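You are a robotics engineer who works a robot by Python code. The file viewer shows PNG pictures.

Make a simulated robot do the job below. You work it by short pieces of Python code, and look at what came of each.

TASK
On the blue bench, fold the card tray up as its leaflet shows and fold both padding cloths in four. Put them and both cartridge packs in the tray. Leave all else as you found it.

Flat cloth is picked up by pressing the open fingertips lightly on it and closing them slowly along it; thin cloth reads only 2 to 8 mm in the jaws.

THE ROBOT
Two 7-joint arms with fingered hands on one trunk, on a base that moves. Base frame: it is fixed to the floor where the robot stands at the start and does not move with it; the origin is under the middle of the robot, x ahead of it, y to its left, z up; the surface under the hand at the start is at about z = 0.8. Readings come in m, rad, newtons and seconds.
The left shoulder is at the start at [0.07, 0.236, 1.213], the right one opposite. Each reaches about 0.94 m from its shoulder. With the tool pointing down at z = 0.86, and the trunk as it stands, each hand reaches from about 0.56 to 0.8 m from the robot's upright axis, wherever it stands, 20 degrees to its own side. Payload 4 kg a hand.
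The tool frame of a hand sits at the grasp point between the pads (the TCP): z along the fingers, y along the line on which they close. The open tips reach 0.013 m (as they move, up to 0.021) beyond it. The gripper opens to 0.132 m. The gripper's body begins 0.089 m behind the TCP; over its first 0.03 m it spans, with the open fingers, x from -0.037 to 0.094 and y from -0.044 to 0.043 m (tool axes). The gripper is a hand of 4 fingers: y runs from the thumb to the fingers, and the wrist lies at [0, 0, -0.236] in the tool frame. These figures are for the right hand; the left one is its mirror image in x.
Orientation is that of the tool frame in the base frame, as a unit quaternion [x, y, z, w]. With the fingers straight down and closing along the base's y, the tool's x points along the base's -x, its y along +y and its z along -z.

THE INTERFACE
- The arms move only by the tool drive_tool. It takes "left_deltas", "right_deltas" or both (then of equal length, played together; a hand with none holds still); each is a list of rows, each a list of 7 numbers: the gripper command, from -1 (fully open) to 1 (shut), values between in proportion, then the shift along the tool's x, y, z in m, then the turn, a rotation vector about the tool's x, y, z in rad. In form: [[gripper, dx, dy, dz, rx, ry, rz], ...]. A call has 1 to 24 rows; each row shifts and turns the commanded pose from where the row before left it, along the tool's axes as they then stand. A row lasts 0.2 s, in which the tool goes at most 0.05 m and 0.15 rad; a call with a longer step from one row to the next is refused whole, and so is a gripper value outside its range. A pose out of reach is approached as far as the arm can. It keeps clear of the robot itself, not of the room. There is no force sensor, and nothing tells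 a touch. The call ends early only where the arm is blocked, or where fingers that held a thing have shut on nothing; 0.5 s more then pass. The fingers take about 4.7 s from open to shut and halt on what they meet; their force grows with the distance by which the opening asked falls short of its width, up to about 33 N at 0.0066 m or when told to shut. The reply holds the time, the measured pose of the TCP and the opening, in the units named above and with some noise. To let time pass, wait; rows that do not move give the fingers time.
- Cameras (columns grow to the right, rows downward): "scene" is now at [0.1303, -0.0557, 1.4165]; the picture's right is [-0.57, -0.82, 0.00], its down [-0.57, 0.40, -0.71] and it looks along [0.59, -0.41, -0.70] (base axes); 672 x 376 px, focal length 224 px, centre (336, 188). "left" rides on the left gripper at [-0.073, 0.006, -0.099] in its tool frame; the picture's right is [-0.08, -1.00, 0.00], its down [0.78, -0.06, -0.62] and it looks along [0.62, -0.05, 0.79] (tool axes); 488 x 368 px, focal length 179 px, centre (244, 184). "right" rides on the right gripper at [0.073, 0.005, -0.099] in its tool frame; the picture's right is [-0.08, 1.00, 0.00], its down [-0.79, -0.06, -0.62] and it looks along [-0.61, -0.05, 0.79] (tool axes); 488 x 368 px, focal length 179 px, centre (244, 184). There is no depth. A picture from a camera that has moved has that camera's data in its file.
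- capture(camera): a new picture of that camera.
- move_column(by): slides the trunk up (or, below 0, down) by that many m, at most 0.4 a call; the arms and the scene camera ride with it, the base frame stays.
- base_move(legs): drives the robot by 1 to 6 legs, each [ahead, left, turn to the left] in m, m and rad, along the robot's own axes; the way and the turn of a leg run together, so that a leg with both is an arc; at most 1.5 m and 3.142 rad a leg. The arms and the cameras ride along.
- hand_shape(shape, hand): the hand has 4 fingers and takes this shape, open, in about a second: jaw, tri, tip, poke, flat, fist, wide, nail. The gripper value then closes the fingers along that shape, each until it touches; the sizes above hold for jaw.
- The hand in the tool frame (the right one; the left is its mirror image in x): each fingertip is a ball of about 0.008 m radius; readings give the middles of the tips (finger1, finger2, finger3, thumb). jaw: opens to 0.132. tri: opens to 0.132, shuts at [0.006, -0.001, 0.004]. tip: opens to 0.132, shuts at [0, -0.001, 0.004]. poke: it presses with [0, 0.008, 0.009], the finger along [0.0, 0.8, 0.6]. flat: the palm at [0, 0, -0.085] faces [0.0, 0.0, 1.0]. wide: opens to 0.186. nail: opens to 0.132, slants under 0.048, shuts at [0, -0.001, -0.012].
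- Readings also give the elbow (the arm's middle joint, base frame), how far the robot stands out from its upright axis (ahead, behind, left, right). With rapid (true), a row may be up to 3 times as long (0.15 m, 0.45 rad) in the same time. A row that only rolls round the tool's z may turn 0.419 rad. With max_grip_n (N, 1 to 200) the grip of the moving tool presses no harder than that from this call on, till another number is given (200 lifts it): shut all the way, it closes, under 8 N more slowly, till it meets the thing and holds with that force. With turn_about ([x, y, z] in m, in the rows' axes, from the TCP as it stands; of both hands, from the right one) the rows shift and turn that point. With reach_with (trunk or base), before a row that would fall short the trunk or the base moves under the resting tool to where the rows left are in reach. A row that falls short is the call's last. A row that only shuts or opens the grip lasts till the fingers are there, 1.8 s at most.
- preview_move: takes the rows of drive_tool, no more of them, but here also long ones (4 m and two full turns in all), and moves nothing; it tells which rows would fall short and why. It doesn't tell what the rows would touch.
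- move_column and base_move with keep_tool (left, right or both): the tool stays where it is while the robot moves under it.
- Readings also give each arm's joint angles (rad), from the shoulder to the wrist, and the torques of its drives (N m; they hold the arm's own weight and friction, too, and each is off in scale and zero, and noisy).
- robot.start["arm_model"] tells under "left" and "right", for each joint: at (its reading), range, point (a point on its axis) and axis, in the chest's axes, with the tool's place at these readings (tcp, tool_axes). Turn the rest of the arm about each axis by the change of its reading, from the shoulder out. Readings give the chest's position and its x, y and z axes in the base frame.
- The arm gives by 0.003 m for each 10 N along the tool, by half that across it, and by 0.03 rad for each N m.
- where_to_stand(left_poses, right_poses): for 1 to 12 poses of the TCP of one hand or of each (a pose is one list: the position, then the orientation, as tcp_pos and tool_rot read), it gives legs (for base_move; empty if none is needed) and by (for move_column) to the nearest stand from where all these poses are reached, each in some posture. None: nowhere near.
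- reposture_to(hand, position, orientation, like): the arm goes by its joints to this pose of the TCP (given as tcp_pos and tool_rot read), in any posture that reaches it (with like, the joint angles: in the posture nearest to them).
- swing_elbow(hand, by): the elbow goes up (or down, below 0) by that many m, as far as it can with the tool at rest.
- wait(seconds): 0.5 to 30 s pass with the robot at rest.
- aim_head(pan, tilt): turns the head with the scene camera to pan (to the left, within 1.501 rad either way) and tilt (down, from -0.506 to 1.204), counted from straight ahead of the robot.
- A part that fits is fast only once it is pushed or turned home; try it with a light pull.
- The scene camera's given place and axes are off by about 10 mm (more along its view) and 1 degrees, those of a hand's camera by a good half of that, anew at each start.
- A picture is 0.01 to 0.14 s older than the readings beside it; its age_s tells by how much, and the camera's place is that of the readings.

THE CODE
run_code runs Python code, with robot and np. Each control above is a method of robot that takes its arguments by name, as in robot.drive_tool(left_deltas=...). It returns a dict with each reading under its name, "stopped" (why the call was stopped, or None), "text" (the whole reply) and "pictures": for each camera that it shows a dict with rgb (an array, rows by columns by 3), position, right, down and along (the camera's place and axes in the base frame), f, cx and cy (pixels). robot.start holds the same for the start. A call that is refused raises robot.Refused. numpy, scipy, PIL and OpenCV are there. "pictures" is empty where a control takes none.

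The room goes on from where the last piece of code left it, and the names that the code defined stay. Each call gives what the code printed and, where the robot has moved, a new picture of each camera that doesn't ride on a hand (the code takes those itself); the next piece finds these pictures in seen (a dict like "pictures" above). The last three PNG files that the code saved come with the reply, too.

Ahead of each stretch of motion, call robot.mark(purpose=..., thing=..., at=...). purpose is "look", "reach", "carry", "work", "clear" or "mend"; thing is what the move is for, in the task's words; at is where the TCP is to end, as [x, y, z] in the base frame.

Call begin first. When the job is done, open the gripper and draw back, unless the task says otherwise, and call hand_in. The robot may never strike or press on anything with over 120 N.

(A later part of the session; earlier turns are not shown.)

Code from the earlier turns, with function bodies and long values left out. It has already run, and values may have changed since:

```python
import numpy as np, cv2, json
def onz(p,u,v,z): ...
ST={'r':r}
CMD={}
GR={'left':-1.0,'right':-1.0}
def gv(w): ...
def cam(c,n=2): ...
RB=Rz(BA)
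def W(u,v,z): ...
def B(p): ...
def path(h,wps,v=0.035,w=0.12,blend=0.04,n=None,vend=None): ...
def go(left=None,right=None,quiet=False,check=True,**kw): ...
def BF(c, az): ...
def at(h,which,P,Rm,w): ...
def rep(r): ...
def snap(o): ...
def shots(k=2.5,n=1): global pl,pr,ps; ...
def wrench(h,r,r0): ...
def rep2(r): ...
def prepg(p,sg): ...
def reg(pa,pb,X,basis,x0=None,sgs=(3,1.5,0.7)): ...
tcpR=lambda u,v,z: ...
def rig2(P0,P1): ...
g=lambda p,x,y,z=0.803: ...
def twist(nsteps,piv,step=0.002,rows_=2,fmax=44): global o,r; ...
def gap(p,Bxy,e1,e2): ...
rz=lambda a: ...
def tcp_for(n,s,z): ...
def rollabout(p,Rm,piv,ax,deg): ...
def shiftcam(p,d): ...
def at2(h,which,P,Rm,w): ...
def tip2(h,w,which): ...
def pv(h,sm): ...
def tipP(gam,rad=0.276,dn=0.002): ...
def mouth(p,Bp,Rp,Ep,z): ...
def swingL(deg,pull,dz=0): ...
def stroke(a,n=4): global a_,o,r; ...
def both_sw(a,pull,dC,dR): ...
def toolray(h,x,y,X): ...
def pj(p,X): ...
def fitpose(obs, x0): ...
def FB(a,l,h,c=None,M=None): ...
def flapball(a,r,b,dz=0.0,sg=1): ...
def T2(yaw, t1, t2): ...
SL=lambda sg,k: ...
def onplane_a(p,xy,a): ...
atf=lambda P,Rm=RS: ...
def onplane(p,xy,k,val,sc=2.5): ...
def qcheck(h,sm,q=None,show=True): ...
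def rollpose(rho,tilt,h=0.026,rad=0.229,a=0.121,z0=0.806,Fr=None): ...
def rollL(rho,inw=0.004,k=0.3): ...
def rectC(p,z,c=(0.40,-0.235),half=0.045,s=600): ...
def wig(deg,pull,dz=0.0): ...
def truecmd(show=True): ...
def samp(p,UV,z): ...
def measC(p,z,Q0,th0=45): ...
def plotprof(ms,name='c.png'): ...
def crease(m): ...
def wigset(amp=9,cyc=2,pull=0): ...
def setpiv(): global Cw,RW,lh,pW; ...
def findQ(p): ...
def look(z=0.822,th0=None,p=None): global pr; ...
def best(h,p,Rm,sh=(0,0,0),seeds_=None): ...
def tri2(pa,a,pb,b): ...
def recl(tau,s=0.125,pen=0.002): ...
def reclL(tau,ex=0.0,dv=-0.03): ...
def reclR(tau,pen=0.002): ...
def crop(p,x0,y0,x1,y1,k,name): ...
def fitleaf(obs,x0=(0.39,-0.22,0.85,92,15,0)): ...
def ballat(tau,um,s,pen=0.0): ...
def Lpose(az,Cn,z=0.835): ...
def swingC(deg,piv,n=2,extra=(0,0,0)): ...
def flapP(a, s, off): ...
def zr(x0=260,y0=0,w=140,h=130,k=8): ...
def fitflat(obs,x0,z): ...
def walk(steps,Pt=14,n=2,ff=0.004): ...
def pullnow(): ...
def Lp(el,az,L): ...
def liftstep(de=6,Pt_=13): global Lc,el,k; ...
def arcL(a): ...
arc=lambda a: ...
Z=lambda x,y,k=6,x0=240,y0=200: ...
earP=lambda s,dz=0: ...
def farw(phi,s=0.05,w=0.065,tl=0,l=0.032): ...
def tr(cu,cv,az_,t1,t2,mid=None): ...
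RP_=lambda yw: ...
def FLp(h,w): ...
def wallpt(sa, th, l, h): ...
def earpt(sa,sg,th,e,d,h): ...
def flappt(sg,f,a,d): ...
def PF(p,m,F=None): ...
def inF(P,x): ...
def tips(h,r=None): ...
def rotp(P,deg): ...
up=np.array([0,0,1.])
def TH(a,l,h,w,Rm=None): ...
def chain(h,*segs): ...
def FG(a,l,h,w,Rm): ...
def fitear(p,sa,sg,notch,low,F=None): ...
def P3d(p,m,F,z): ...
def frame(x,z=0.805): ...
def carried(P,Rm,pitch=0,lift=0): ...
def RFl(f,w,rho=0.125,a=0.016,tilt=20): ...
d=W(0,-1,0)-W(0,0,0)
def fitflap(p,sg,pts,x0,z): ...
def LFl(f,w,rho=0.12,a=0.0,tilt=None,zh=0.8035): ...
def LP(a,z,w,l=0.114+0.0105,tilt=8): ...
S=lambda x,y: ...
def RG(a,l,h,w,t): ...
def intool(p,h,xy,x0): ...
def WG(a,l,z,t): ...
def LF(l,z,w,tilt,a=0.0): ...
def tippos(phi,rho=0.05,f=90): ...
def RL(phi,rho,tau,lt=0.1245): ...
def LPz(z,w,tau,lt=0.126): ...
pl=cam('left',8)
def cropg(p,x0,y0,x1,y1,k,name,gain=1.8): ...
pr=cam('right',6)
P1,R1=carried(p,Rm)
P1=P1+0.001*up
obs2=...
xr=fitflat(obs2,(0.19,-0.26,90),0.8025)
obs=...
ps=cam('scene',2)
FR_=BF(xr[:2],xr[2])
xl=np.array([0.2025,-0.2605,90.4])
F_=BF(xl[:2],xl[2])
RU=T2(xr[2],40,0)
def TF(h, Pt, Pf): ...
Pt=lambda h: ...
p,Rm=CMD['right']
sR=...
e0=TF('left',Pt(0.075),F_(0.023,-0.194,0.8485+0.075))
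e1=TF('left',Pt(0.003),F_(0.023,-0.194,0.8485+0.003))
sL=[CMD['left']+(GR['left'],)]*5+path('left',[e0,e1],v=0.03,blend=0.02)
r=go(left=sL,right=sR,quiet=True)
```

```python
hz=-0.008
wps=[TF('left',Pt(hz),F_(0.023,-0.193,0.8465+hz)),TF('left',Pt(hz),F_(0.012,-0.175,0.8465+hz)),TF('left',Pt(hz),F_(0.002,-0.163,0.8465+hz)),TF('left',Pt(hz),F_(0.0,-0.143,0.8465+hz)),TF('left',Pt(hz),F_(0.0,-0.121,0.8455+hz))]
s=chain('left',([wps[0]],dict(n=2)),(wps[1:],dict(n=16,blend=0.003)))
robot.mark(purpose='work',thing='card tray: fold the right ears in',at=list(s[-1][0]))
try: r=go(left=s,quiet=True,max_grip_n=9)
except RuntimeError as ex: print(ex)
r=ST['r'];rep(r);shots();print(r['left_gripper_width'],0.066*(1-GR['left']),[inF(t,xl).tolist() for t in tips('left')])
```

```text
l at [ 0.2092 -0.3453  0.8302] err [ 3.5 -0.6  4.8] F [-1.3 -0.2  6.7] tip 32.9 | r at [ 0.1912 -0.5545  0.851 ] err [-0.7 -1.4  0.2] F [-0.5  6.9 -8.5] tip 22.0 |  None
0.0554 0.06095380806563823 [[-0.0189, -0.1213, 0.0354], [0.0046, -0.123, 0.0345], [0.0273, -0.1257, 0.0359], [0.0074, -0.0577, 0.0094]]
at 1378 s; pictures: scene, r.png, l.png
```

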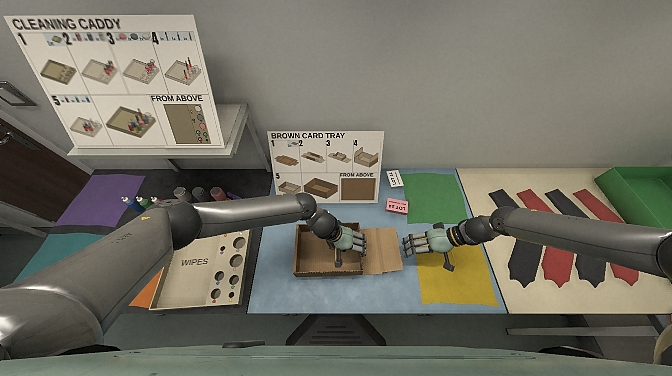

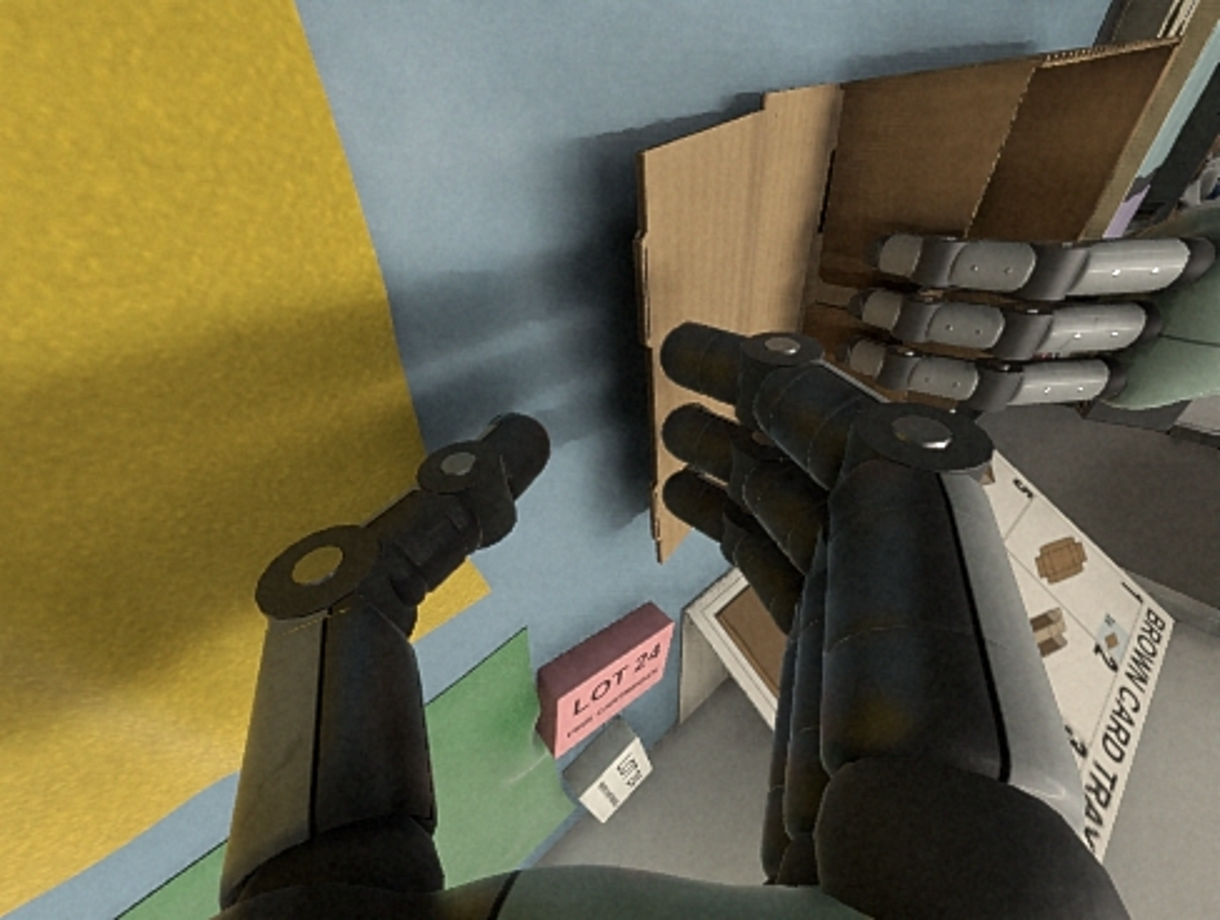

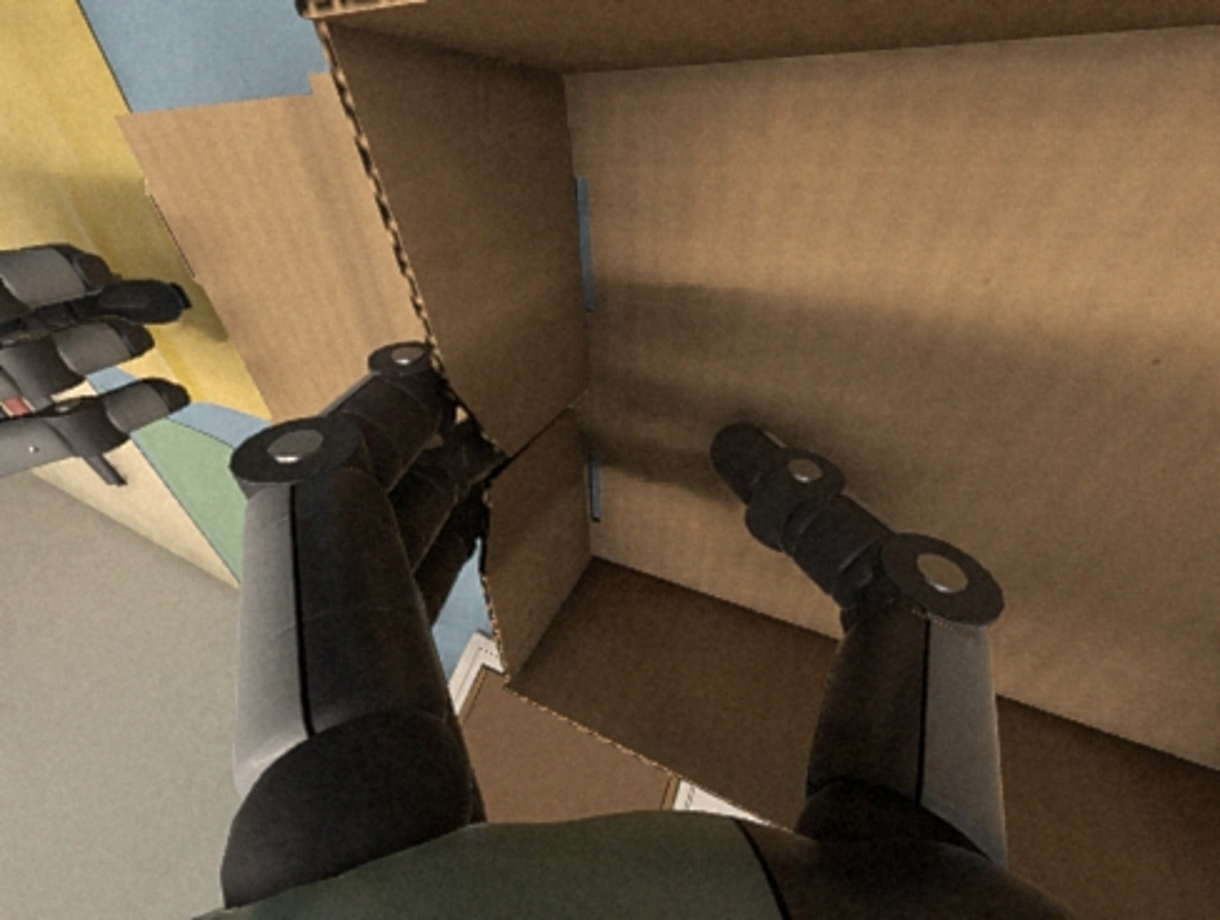

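```python
y=fitflap(pr,-1,[((642,152),(-0.081,0.146)),((661,563),(0.081,0.146)),((764,95),(-0.085,0.07)),((842,84),(-0.084,0))],(0.19,-0.26,90,10),0.8015)
print(tri2(pr,(642,152),pl,(117,117)),tri2(pr,(764,95),pl,(307,75)))
for f in (8,12,16): print(f,P3d(pr,flappt(-1,f,-0.081,0.146),FR_,0.8015),P3d(pr,flappt(-1,f,0.081,0.146),FR_,0.8015),P3d(pl,flappt(-1,f,-0.081,0.146),F_,0.805))
print(P3d(pr,flappt(-1,2,-0.081,0.146),FR_,0.8015),P3d(pr,flappt(-1,2,0.081,0.146),FR_,0.8015))
```

```text
flapfit [ 0.204  -0.2622 91.1111 12.0979] 5.7
(array([ 0.1315, -0.5188,  0.8317]), [array([0.4, 5.8]), array([-2.2, -5. ])]) (array([ 0.1235, -0.4489,  0.8156]), [array([-0.4,  3. ]), array([-1.2, -3.8])])
8 [621.  63.] [649. 526.] [118.  70.]
12 [655.  57.] [667. 535.] [79. 67.]
16 [695.  50.] [687. 544.] [36. 64.]
[579.  71.] [625. 510.]
at 1378 s; pictures: none, as the robot has not moved
```

```python
xr=np.array([0.199,-0.2595,90.4]);FR_=BF(xr[:2],xr[2]);RU=T2(xr[2],40,0)
def RFl(f,w,rho=0.12,tilt=40):
    t=np.radians(f);l=-0.116-rho*np.cos(t)-0.0105*np.sin(t);z=0.80+rho*np.sin(t)-0.0105*np.cos(t)
    return at('right','thumb',FR_(0,l,z),T2(xr[2],tilt,0),w)
s=chain('right',([at('right','thumb',FR_(0,-0.292,0.812),RU,0.042),at('right','thumb',FR_(0,-0.234,0.812),RU,0.042)],dict(v=0.014,blend=0.008)),([RFl(20,0.04),RFl(30,0.035),RFl(40,0.03)],dict(v=0.014,blend=0.008)))
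print(len(s),pv('right',s))
robot.mark(purpose='work',thing='card tray: raise the right flap',at=list(s[-1][0]))
try: r=go(right=s,quiet=True)
except RuntimeError as ex: print(ex)
r=ST['r'];rep(r);shots();print(r['left_gripper_width'])
```

```text
16 every row is in reach
l at [ 0.209  -0.3447  0.8294] err [3.3 0.1 4. ] F [-0.7 -2.5  2.7] tip 24.5 | r at [ 0.1999 -0.4578  0.8883] err [-0.4  0.2  0.4] F [-1.7  2.6 -5.9] tip 22.4 |  None
0.0452
at 1383 s; pictures: scene, r.png, l.png
```

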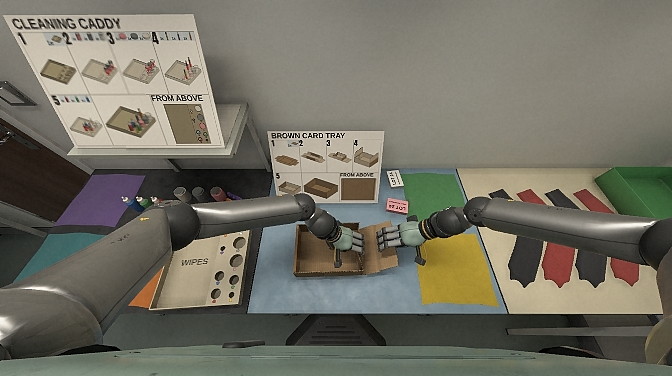

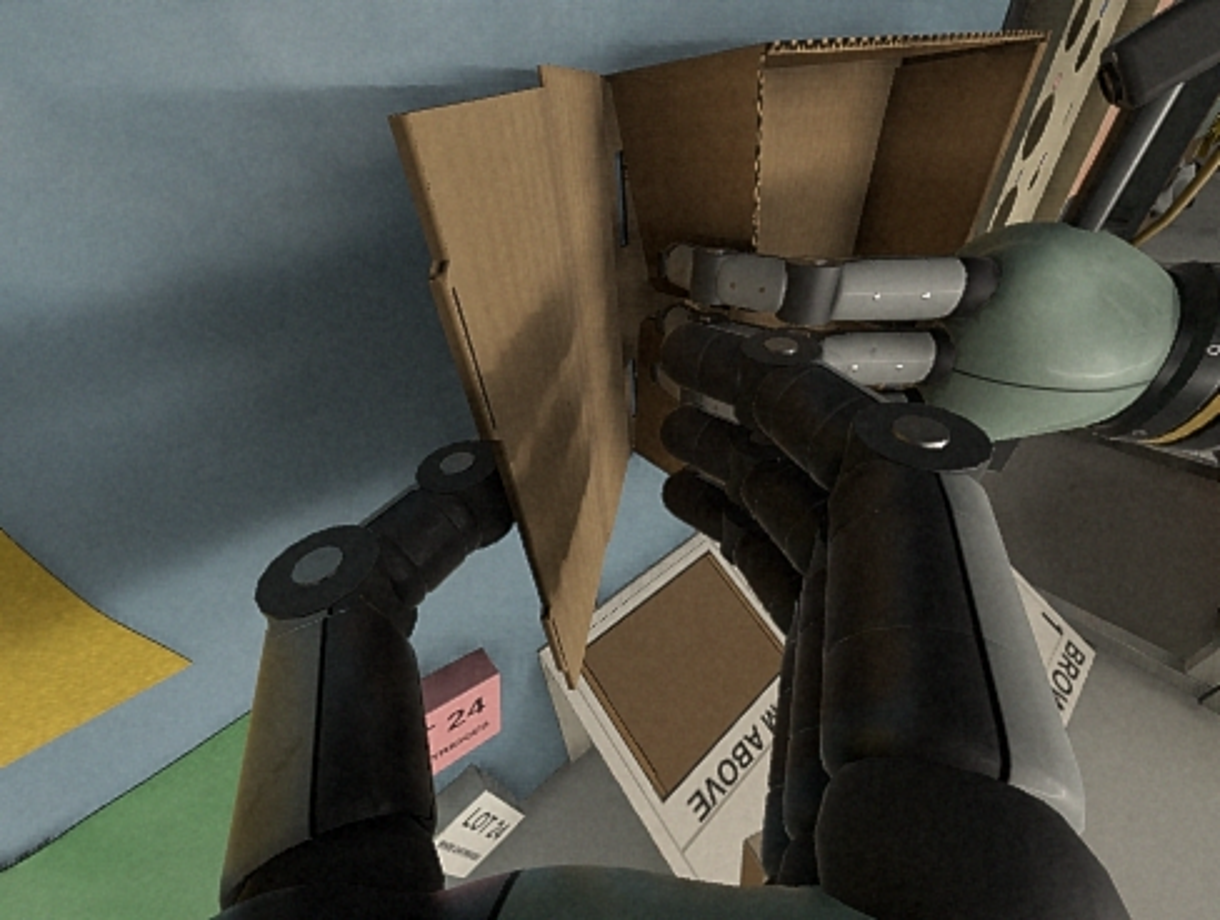

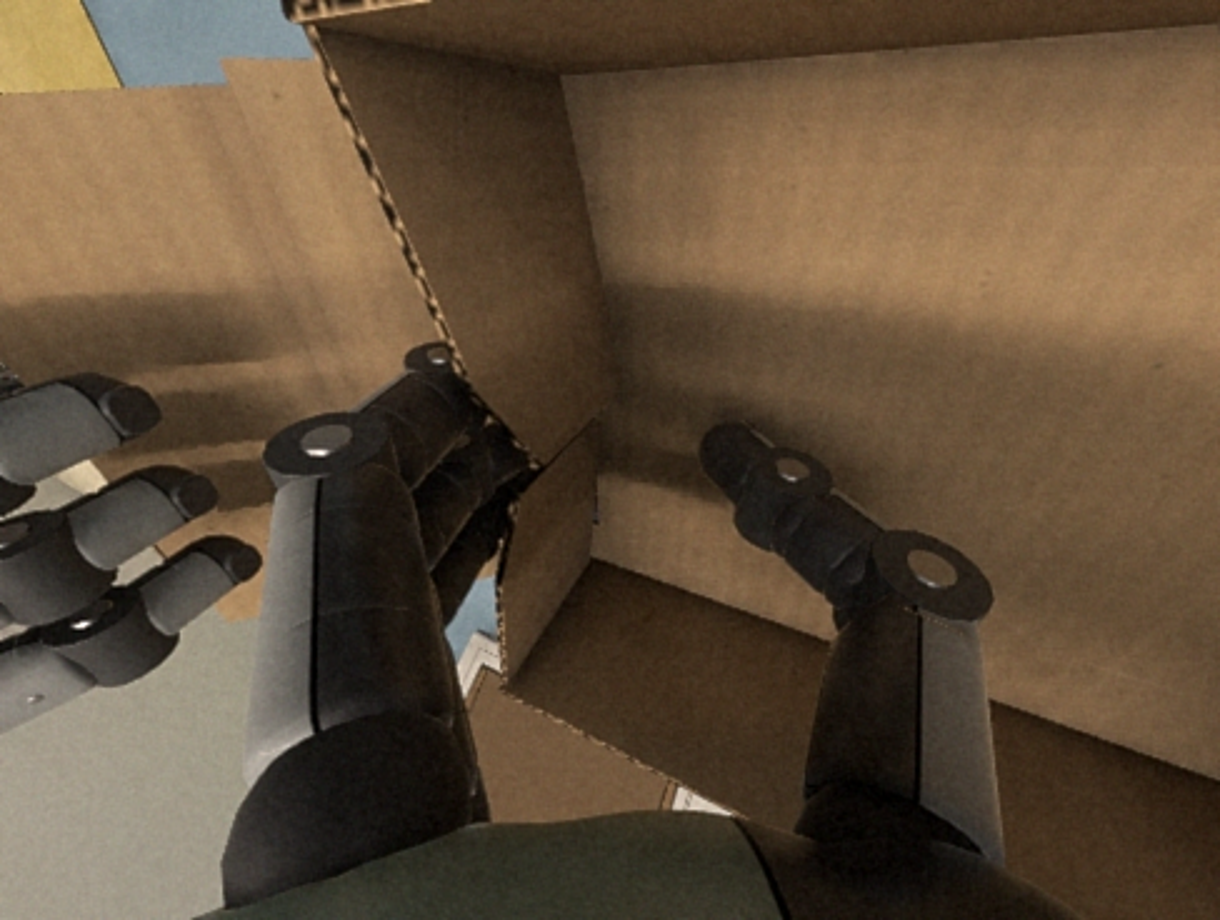

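```python
shots()
ps=cam('scene',2)
crop(ps,230,130,480,320,5,'s.png')
for h in ('left','right'):
    print(h,[inF(t,xr if h=='right' else xl) for t in tips(h)])
```

```text
left [array([-0.0189, -0.1123,  0.0314]), array([ 0.0042, -0.1144,  0.0323]), array([ 0.0273, -0.1165,  0.0322]), array([ 0.0074, -0.0598,  0.01  ])]
right [array([-0.0236, -0.1771,  0.094 ]), array([-0.0008, -0.1781,  0.0932]), array([ 0.0227, -0.1773,  0.0929]), array([-0.0003, -0.215 ,  0.0627])]
at 1383 s; pictures: r.png, l.png, s.png
```

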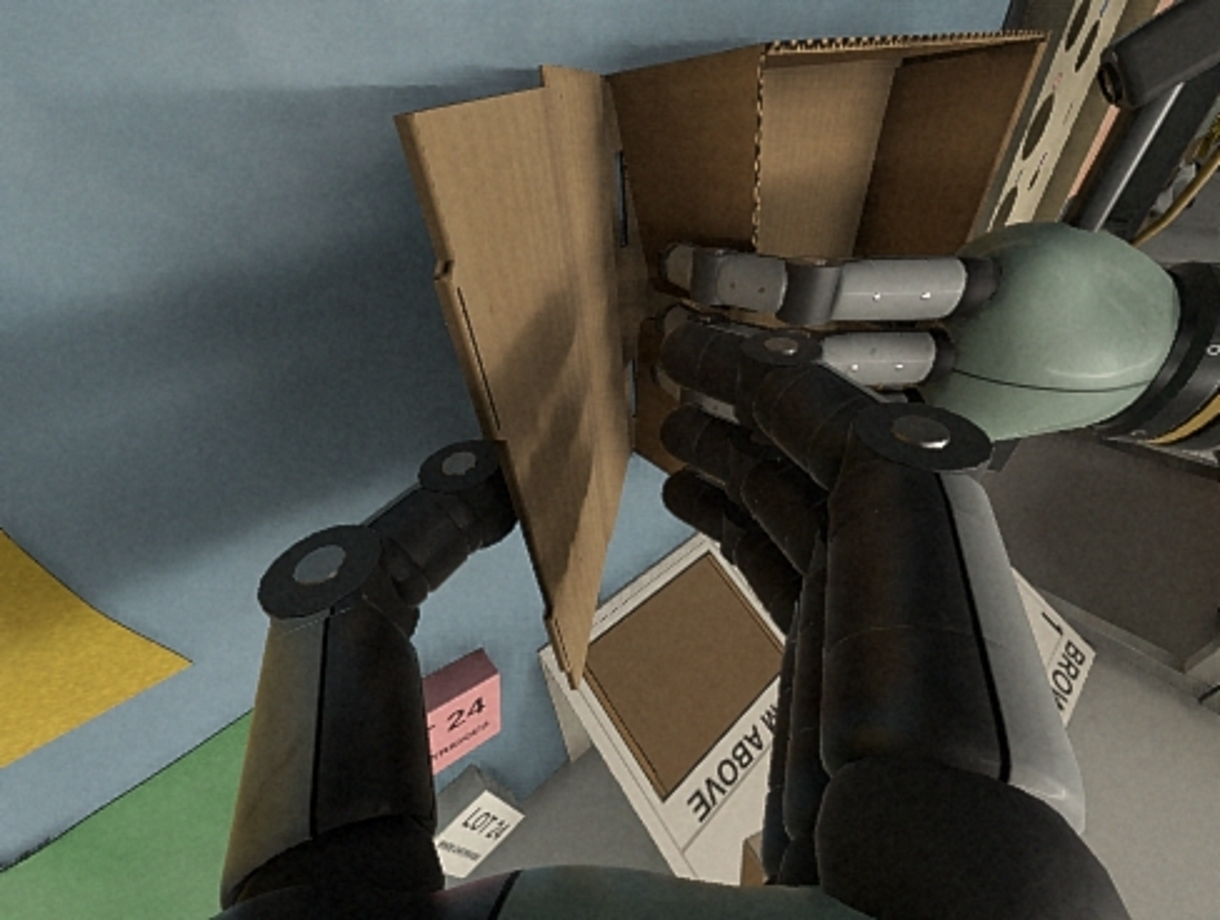

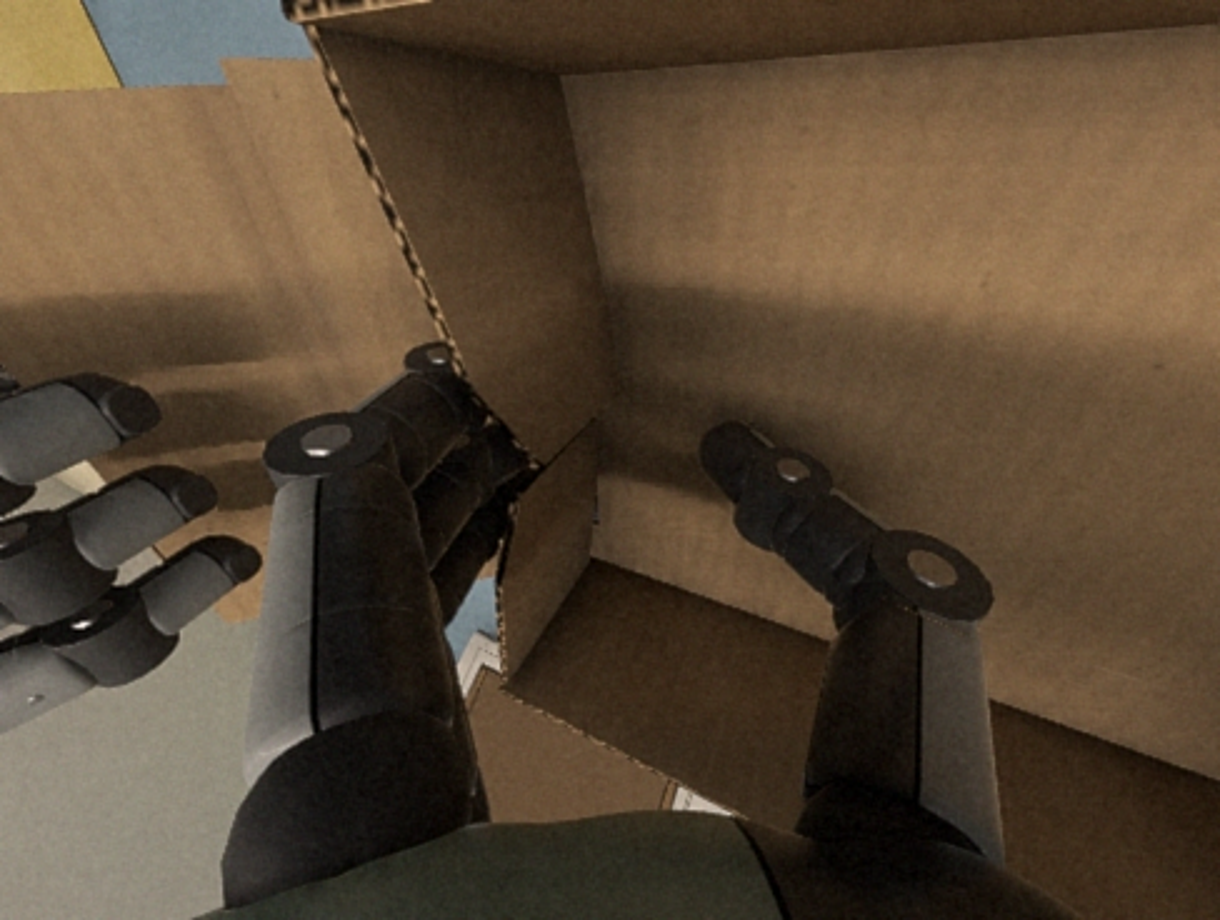

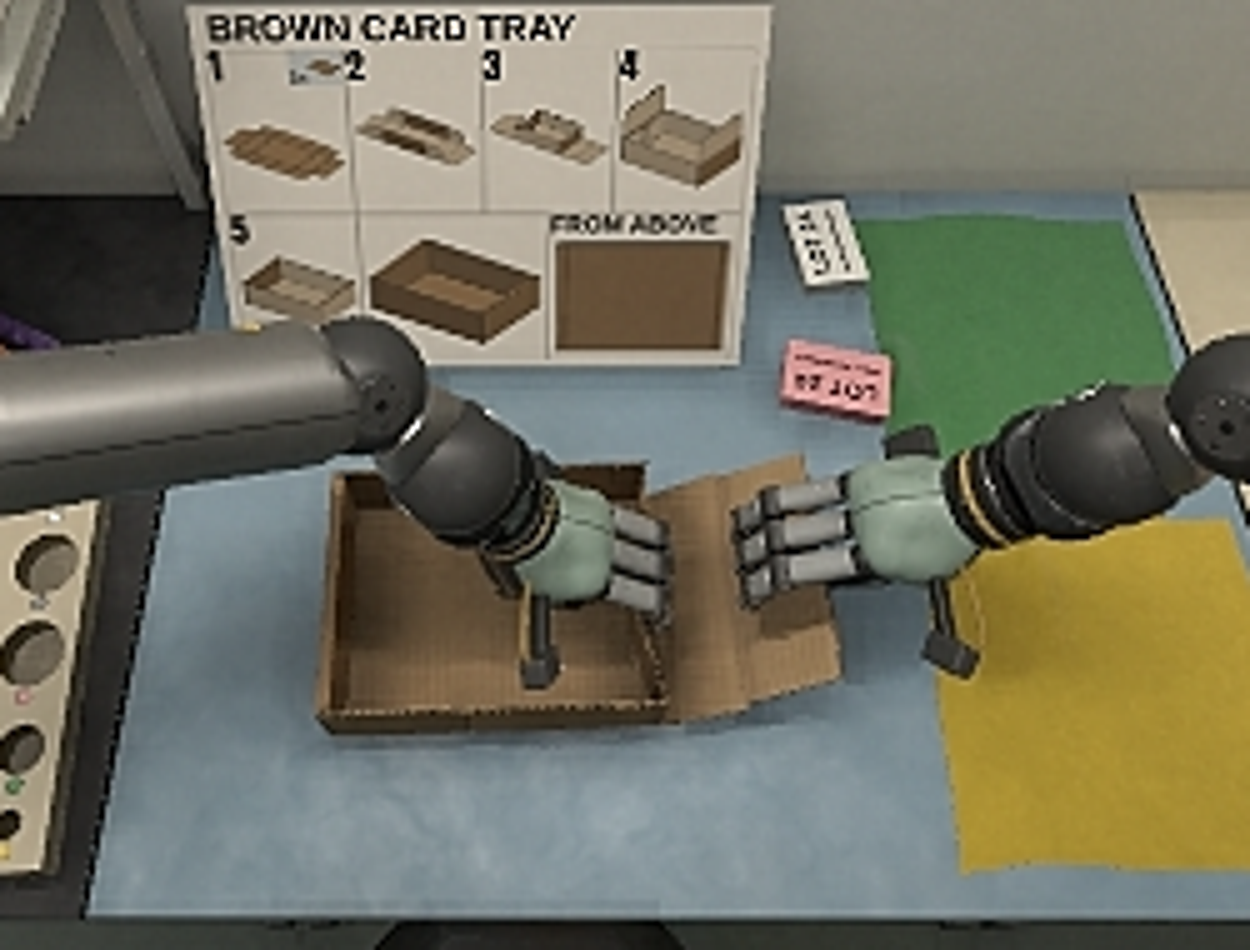

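```python
p,Rm=CMD['left']
Rl=T2(-179.6,0,0)
Rmid=T2(-110,16,0)
wps=[(p+0.025*up+0.002*d,Rm,gv(0.056)),(p+0.058*up+0.002*d,Rm,gv(0.056)),(F_(0,-0.04,0.893),Rmid,gv(0.06)),(F_(0,0.045,0.885),T2(-170,2,0),gv(0.085)),(F_(0,0.052,0.835),Rl,gv(0.09))]
sm=path('left',wps,v=0.022,w=0.12,blend=0.02)
print(len(sm),pv('left',sm))
truecmd()
```

```text
19 every row is in reach
left true cmd [ 0.2061 -0.3453  0.8248] my cmd [ 0.2057 -0.3447  0.8254] meas [ 0.209  -0.3447  0.8294]
right true cmd [ 0.2002 -0.4575  0.8884] my cmd [ 0.2004 -0.458   0.8879] meas [ 0.1999 -0.4578  0.8883]
at 1383 s; pictures: scene
```

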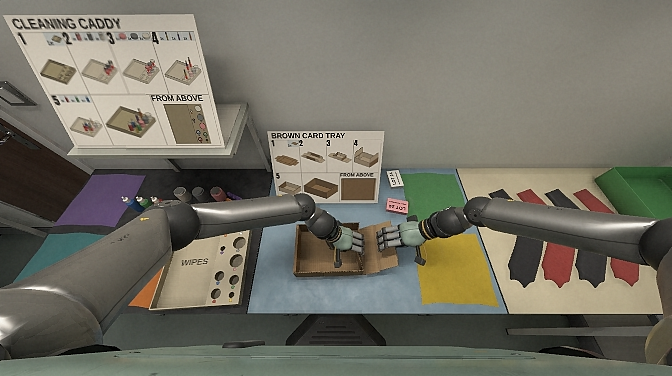

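```python
robot.mark(purpose='reach',thing='card tray floor',at=list(map(float,F_(0,0.052,0.812))))
r=go(left=sm,quiet=True);rep(r)
shots();ps=cam('scene',2);crop(ps,250,170,450,310,6,'s.png')
```

```text
l at [ 0.2024 -0.2084  0.8347] err [ 0.3  0.1 -0.3] F [-3.3 -2.9 -1.4] tip 45.9 | r at [ 0.2002 -0.4579  0.8881] err [-0.2  0.1  0.2] F [-2.1  3.2 -5.8] tip 22.4 |  None
at 1387 s; pictures: scene, r.png, l.png, s.png
```

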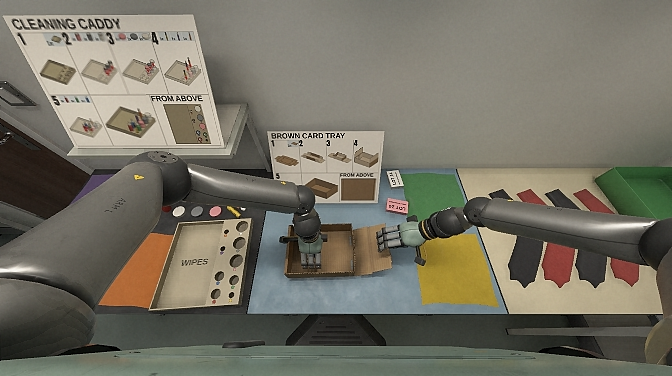

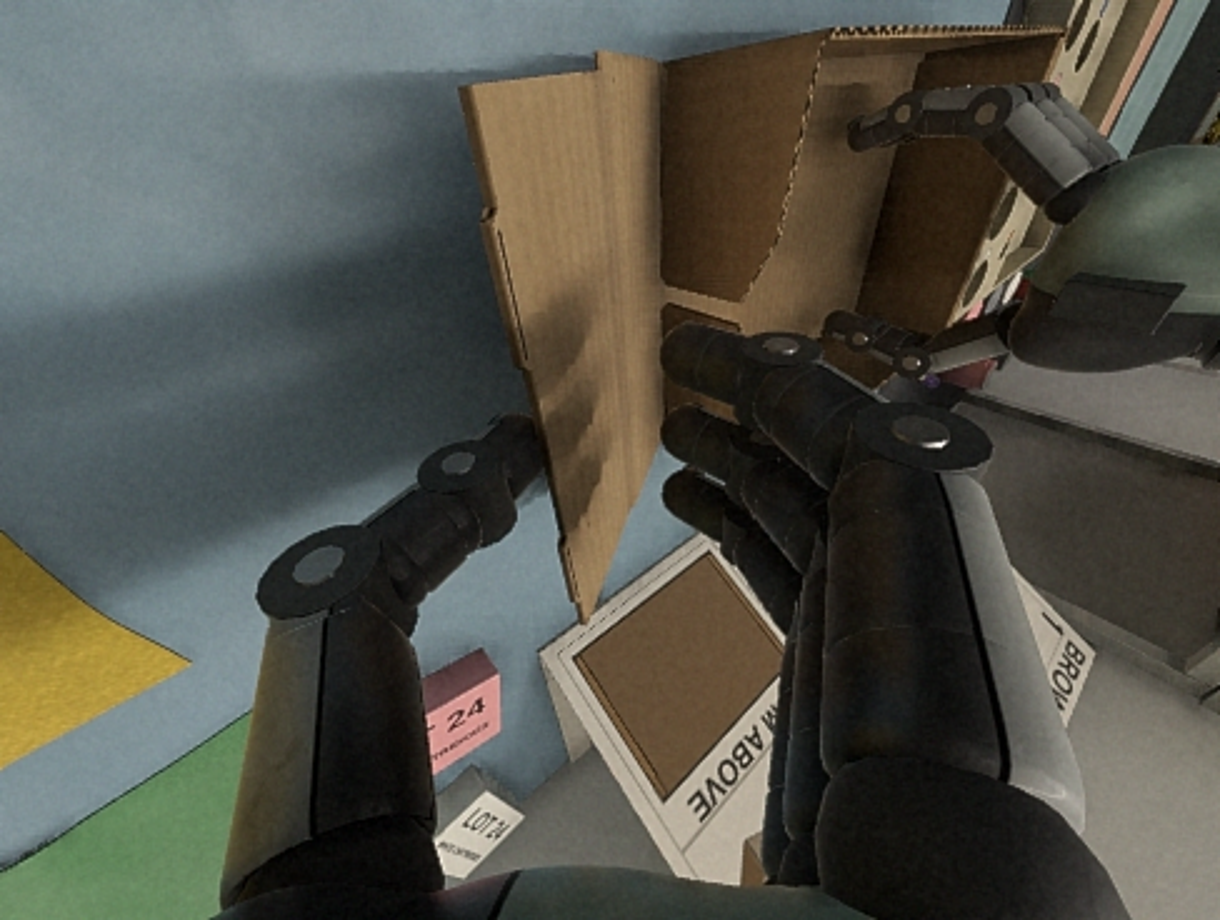

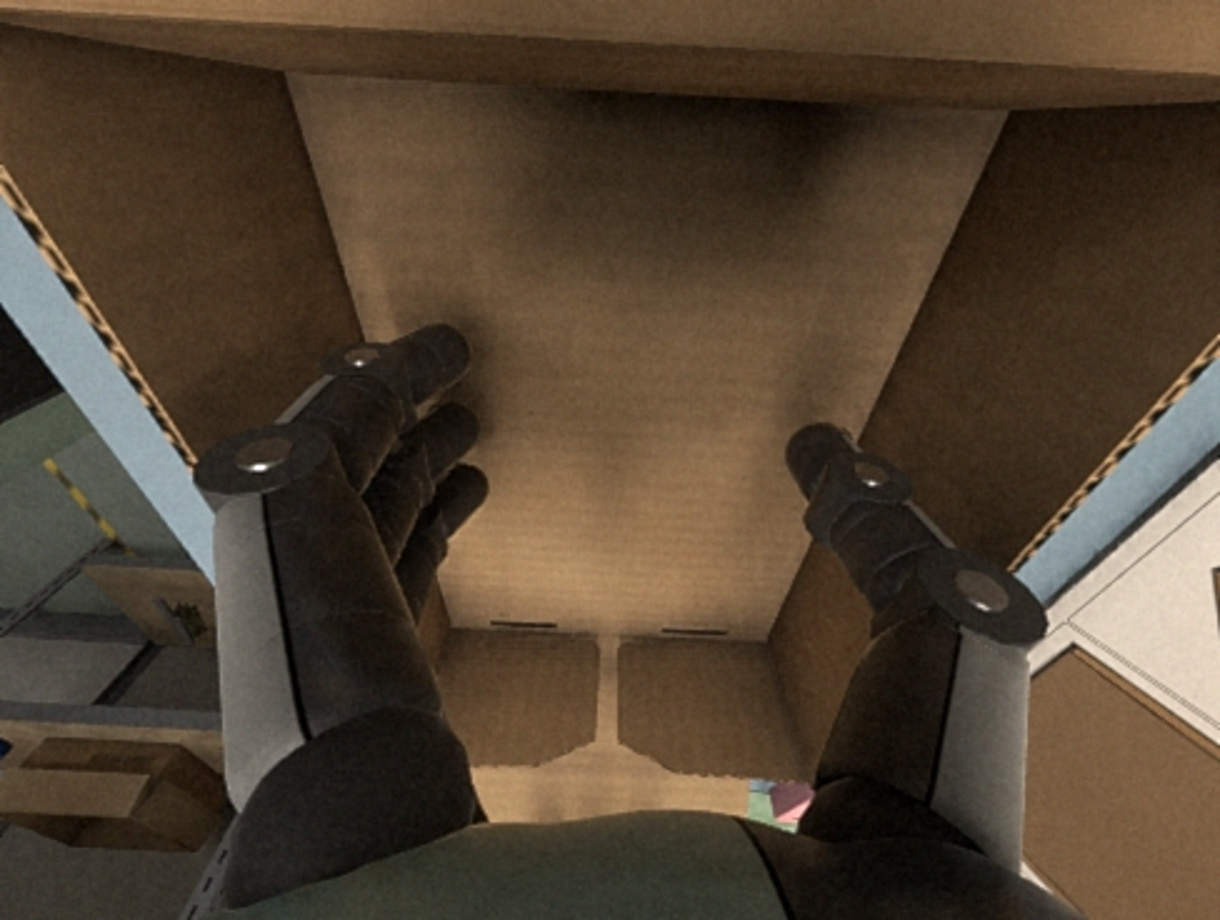

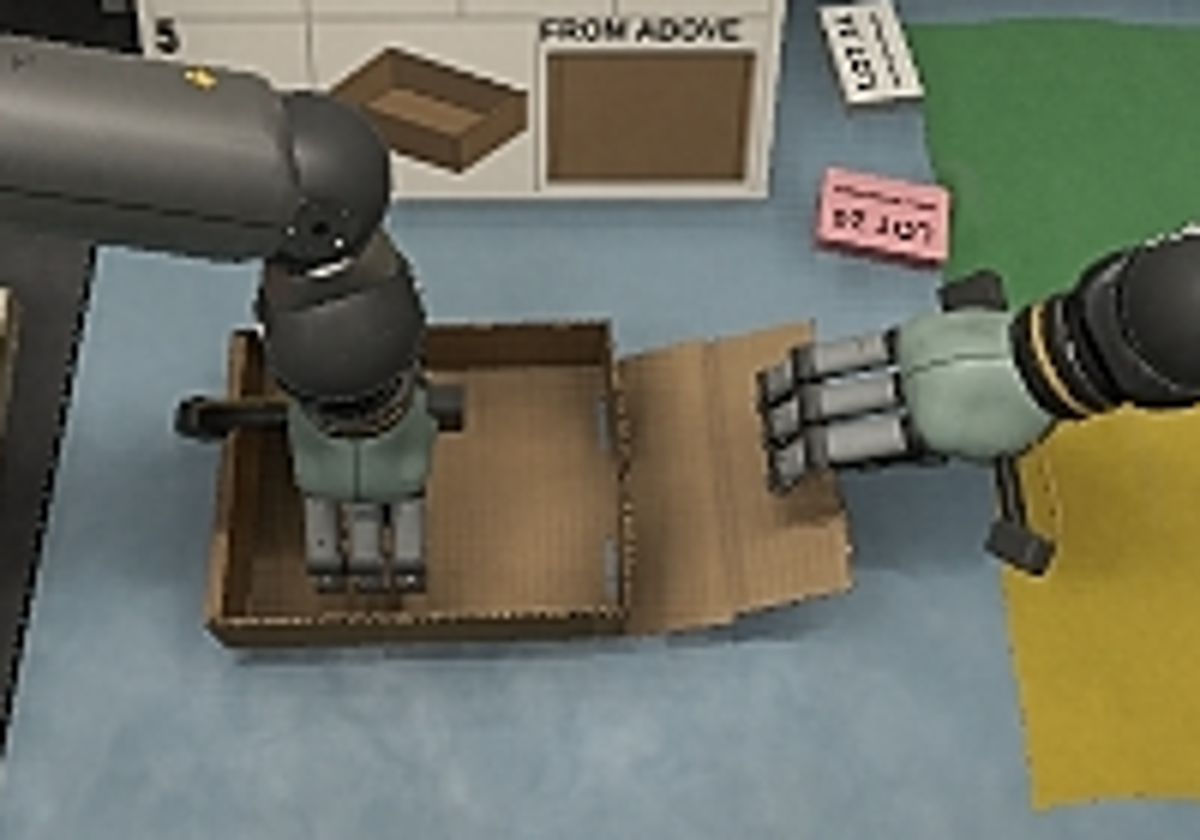

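```python
obs=[(pl,2.5,(286,72),(-0.0815,0.1065,0)),(pl,2.5,(1008,112),(0.0815,0.1065,0)),(pl,2.5,(450,627),(-0.0815,-0.112,0)),(pl,2.5,(767,640),(0.0815,-0.112,0)),(pl,2.5,(523,624),(-0.043,-0.109,0)),(pl,2.5,(695,631),(0.043,-0.109,0))]
x,M=fitpose(obs,[0.2025,-0.2605,0.805,90.4,0,0])
obs2=[(pr,2.5,(662,64),(-0.0845,-0.115,0.0)),(pr,2.5,(832,33),(-0.083,-0.113,0.068)),(pr,2.5,(1063,31),(-0.083,0.115,0.068)),(pr,2.5,(662,447),(0.0845,-0.115,0.0))]
x2,M2=fitpose(obs2,[0.2,-0.2605,0.802,90.4,0,0])
print([inF(t,xl) for t in tips('left')])
```

```text
[ 0.2022 -0.2353  0.8041 91.1688  0.0646 -0.2485] rms 0.74
[ 0.2044 -0.2467  0.81   89.1073 -1.5602 -0.9141] rms 1.57
[array([-0.0519,  0.0752,  0.0236]), array([-0.0509,  0.0516,  0.0237]), array([-0.0519,  0.0289,  0.0239]), array([0.0548, 0.0527, 0.025 ])]
at 1387 s; pictures: none, as the robot has not moved
```

```python
xl=np.array([0.2022,-0.2365,91.0]);F_=BF(xl[:2],xl[2]);az=xl[2]
xr=xl+np.array([-0.0035,0.001,0]);FR_=BF(xr[:2],xr[2])
rl0=ST['r'];r00=ST['r']
Rl=T2(az+90,0,0)
robot.mark(purpose='work',thing='card tray floor (hold it down)',at=list(map(float,F_(0,0.055,0.811))))
sm=path('left',[(F_(0,0.055,0.824),Rl,gv(0.09)),(F_(0,0.055,0.811),Rl,gv(0.09))],v=0.009,blend=0.004)
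r=go(left=sm,quiet=True);rep(r)
shots();ps=cam('scene',2);crop(ps,250,170,450,310,6,'s.png')
print([inF(t,xr) for t in tips('right')])
```

```text
l at [ 0.2028 -0.1816  0.8177] err [ 1.5 -0.1  6.7] F [-0.7  2.1 15.1] tip 1.2 | r at [ 0.1995 -0.4577  0.888 ] err [-0.9  0.3  0.1] F [ 0.5  0.5 -1.1] tip 0.0 |  None
[array([-0.0261, -0.2007,  0.0937]), array([-0.0032, -0.2019,  0.0929]), array([ 0.0203, -0.2013,  0.0926]), array([-0.0031, -0.2389,  0.0624])]
at 1389 s; pictures: scene, r.png, l.png, s.png
```

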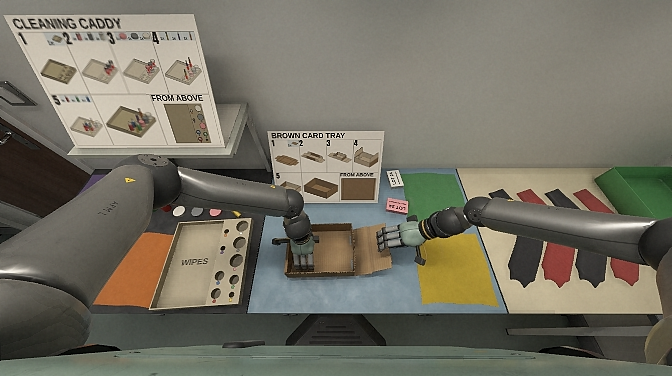

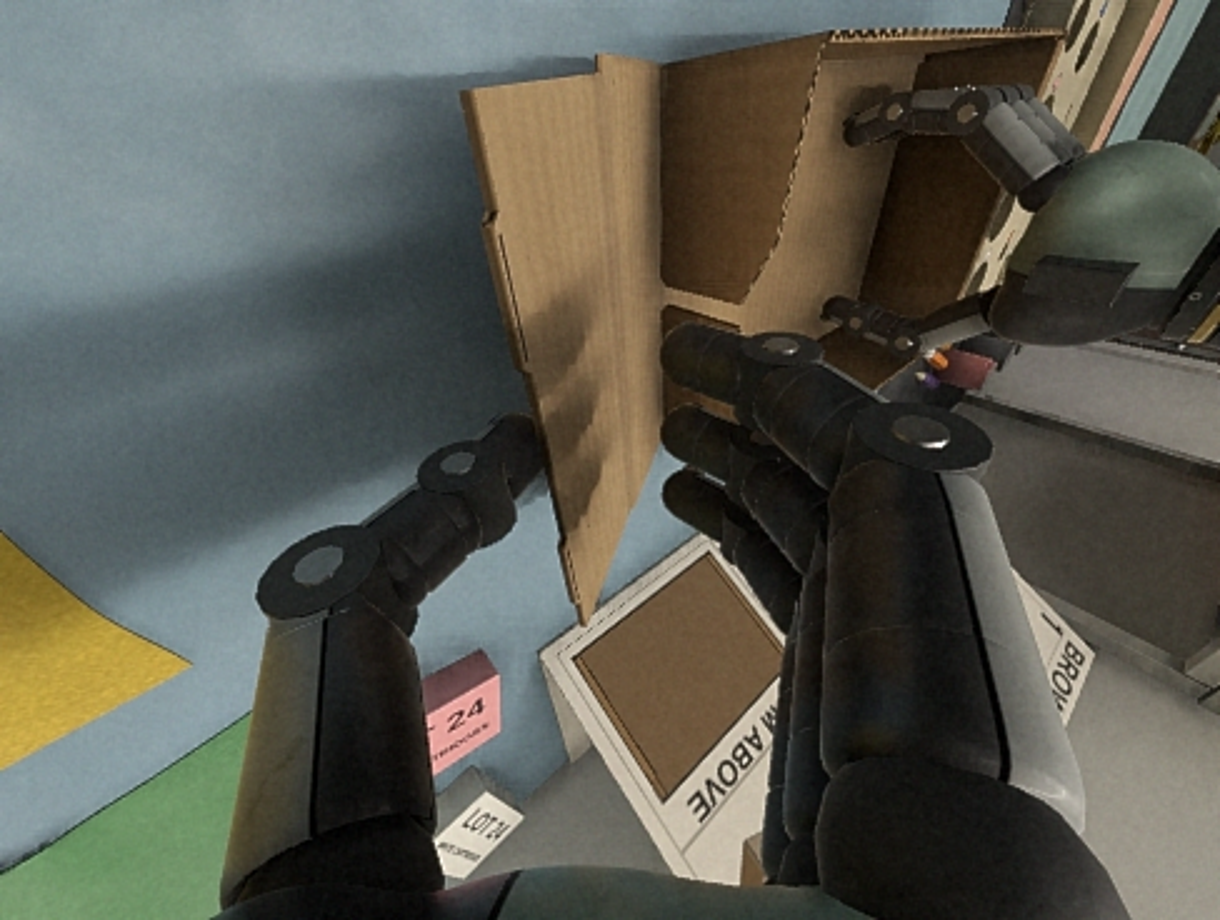

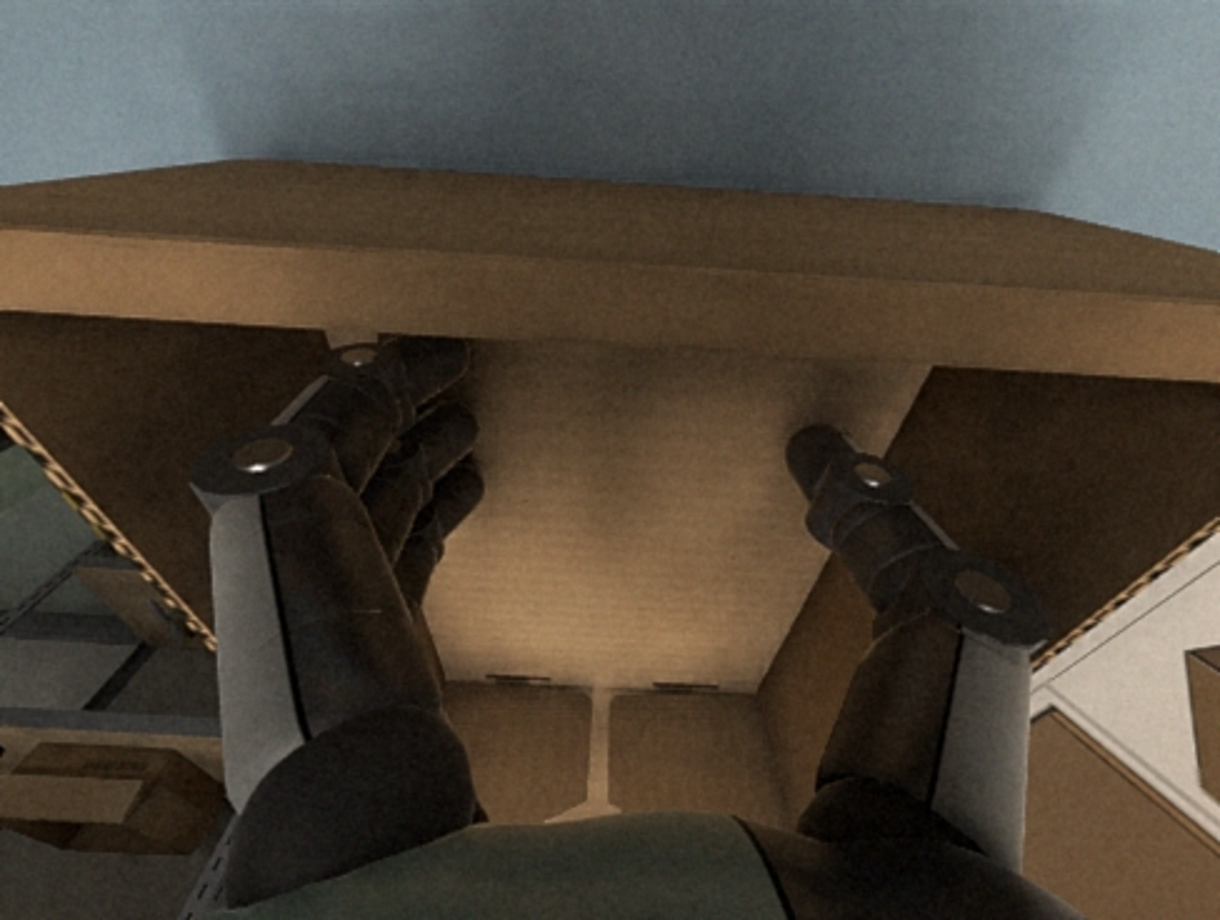

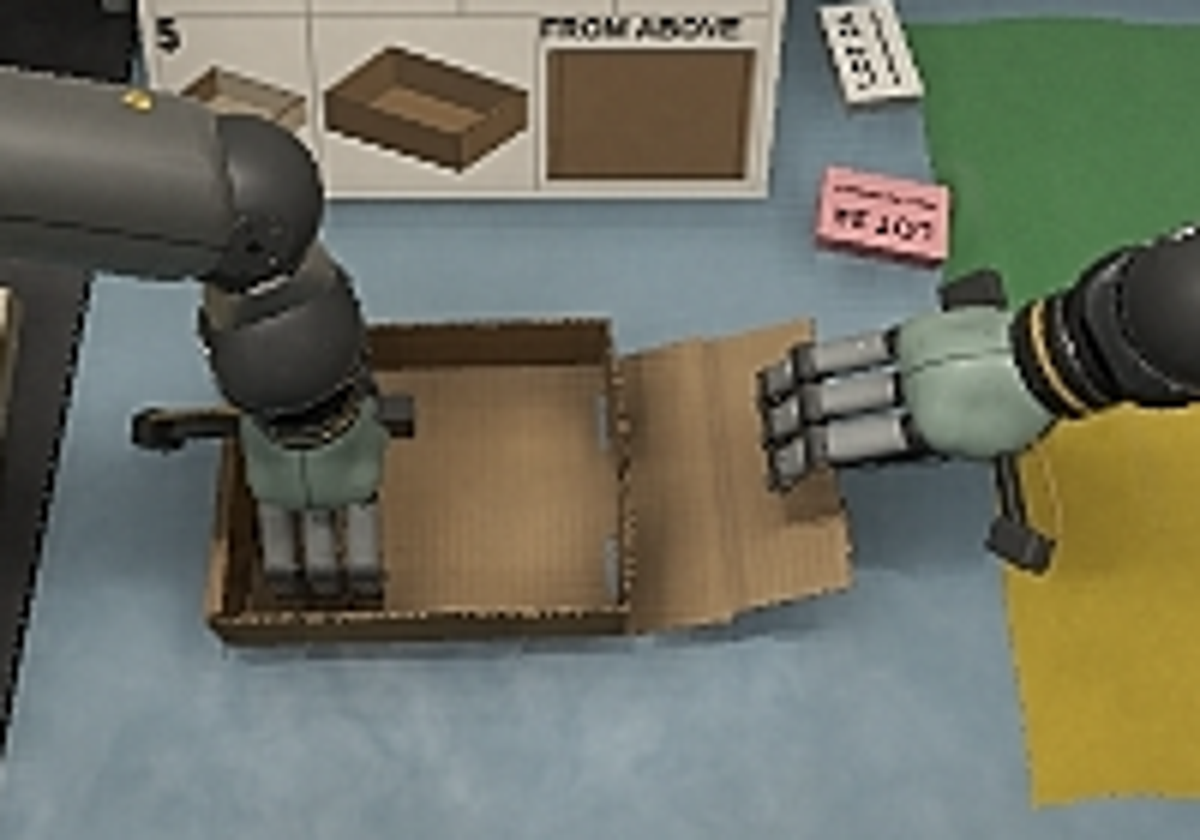

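```python
wps=[RFl(38,0.03,0.13),RFl(50,0.03,0.12),RFl(65,0.03,0.115),RFl(80,0.03,0.112),RFl(92,0.03,0.11)]
sm=path('right',wps,v=0.016,blend=0.01)
print(len(sm),pv('right',sm))
robot.mark(purpose='work',thing='card tray right end flap',at=list(map(float,wps[-1][0])))
r=go(right=sm,quiet=True);rep(r)
shots();ps=cam('scene',2);crop(ps,250,170,450,310,6,'s.png')
print([inF(t,xr) for t in tips('right')])
```

```text
10 every row is in reach
l at [ 0.2025 -0.1817  0.8178] err [ 1.2 -0.1  6.8] F [-1.3  2.1 16.2] tip 1.2 | r at [ 0.1999 -0.3419  0.9299] err [-0.6  0.1  0.8] F [-0.7 -3.  -1.5] tip 1.1 |  None
[array([-0.0238, -0.0852,  0.1357]), array([-0.0009, -0.0861,  0.1348]), array([ 0.0226, -0.0852,  0.1343]), array([-0.0003, -0.1228,  0.1056])]
at 1392 s; pictures: scene, r.png, l.png, s.png
```

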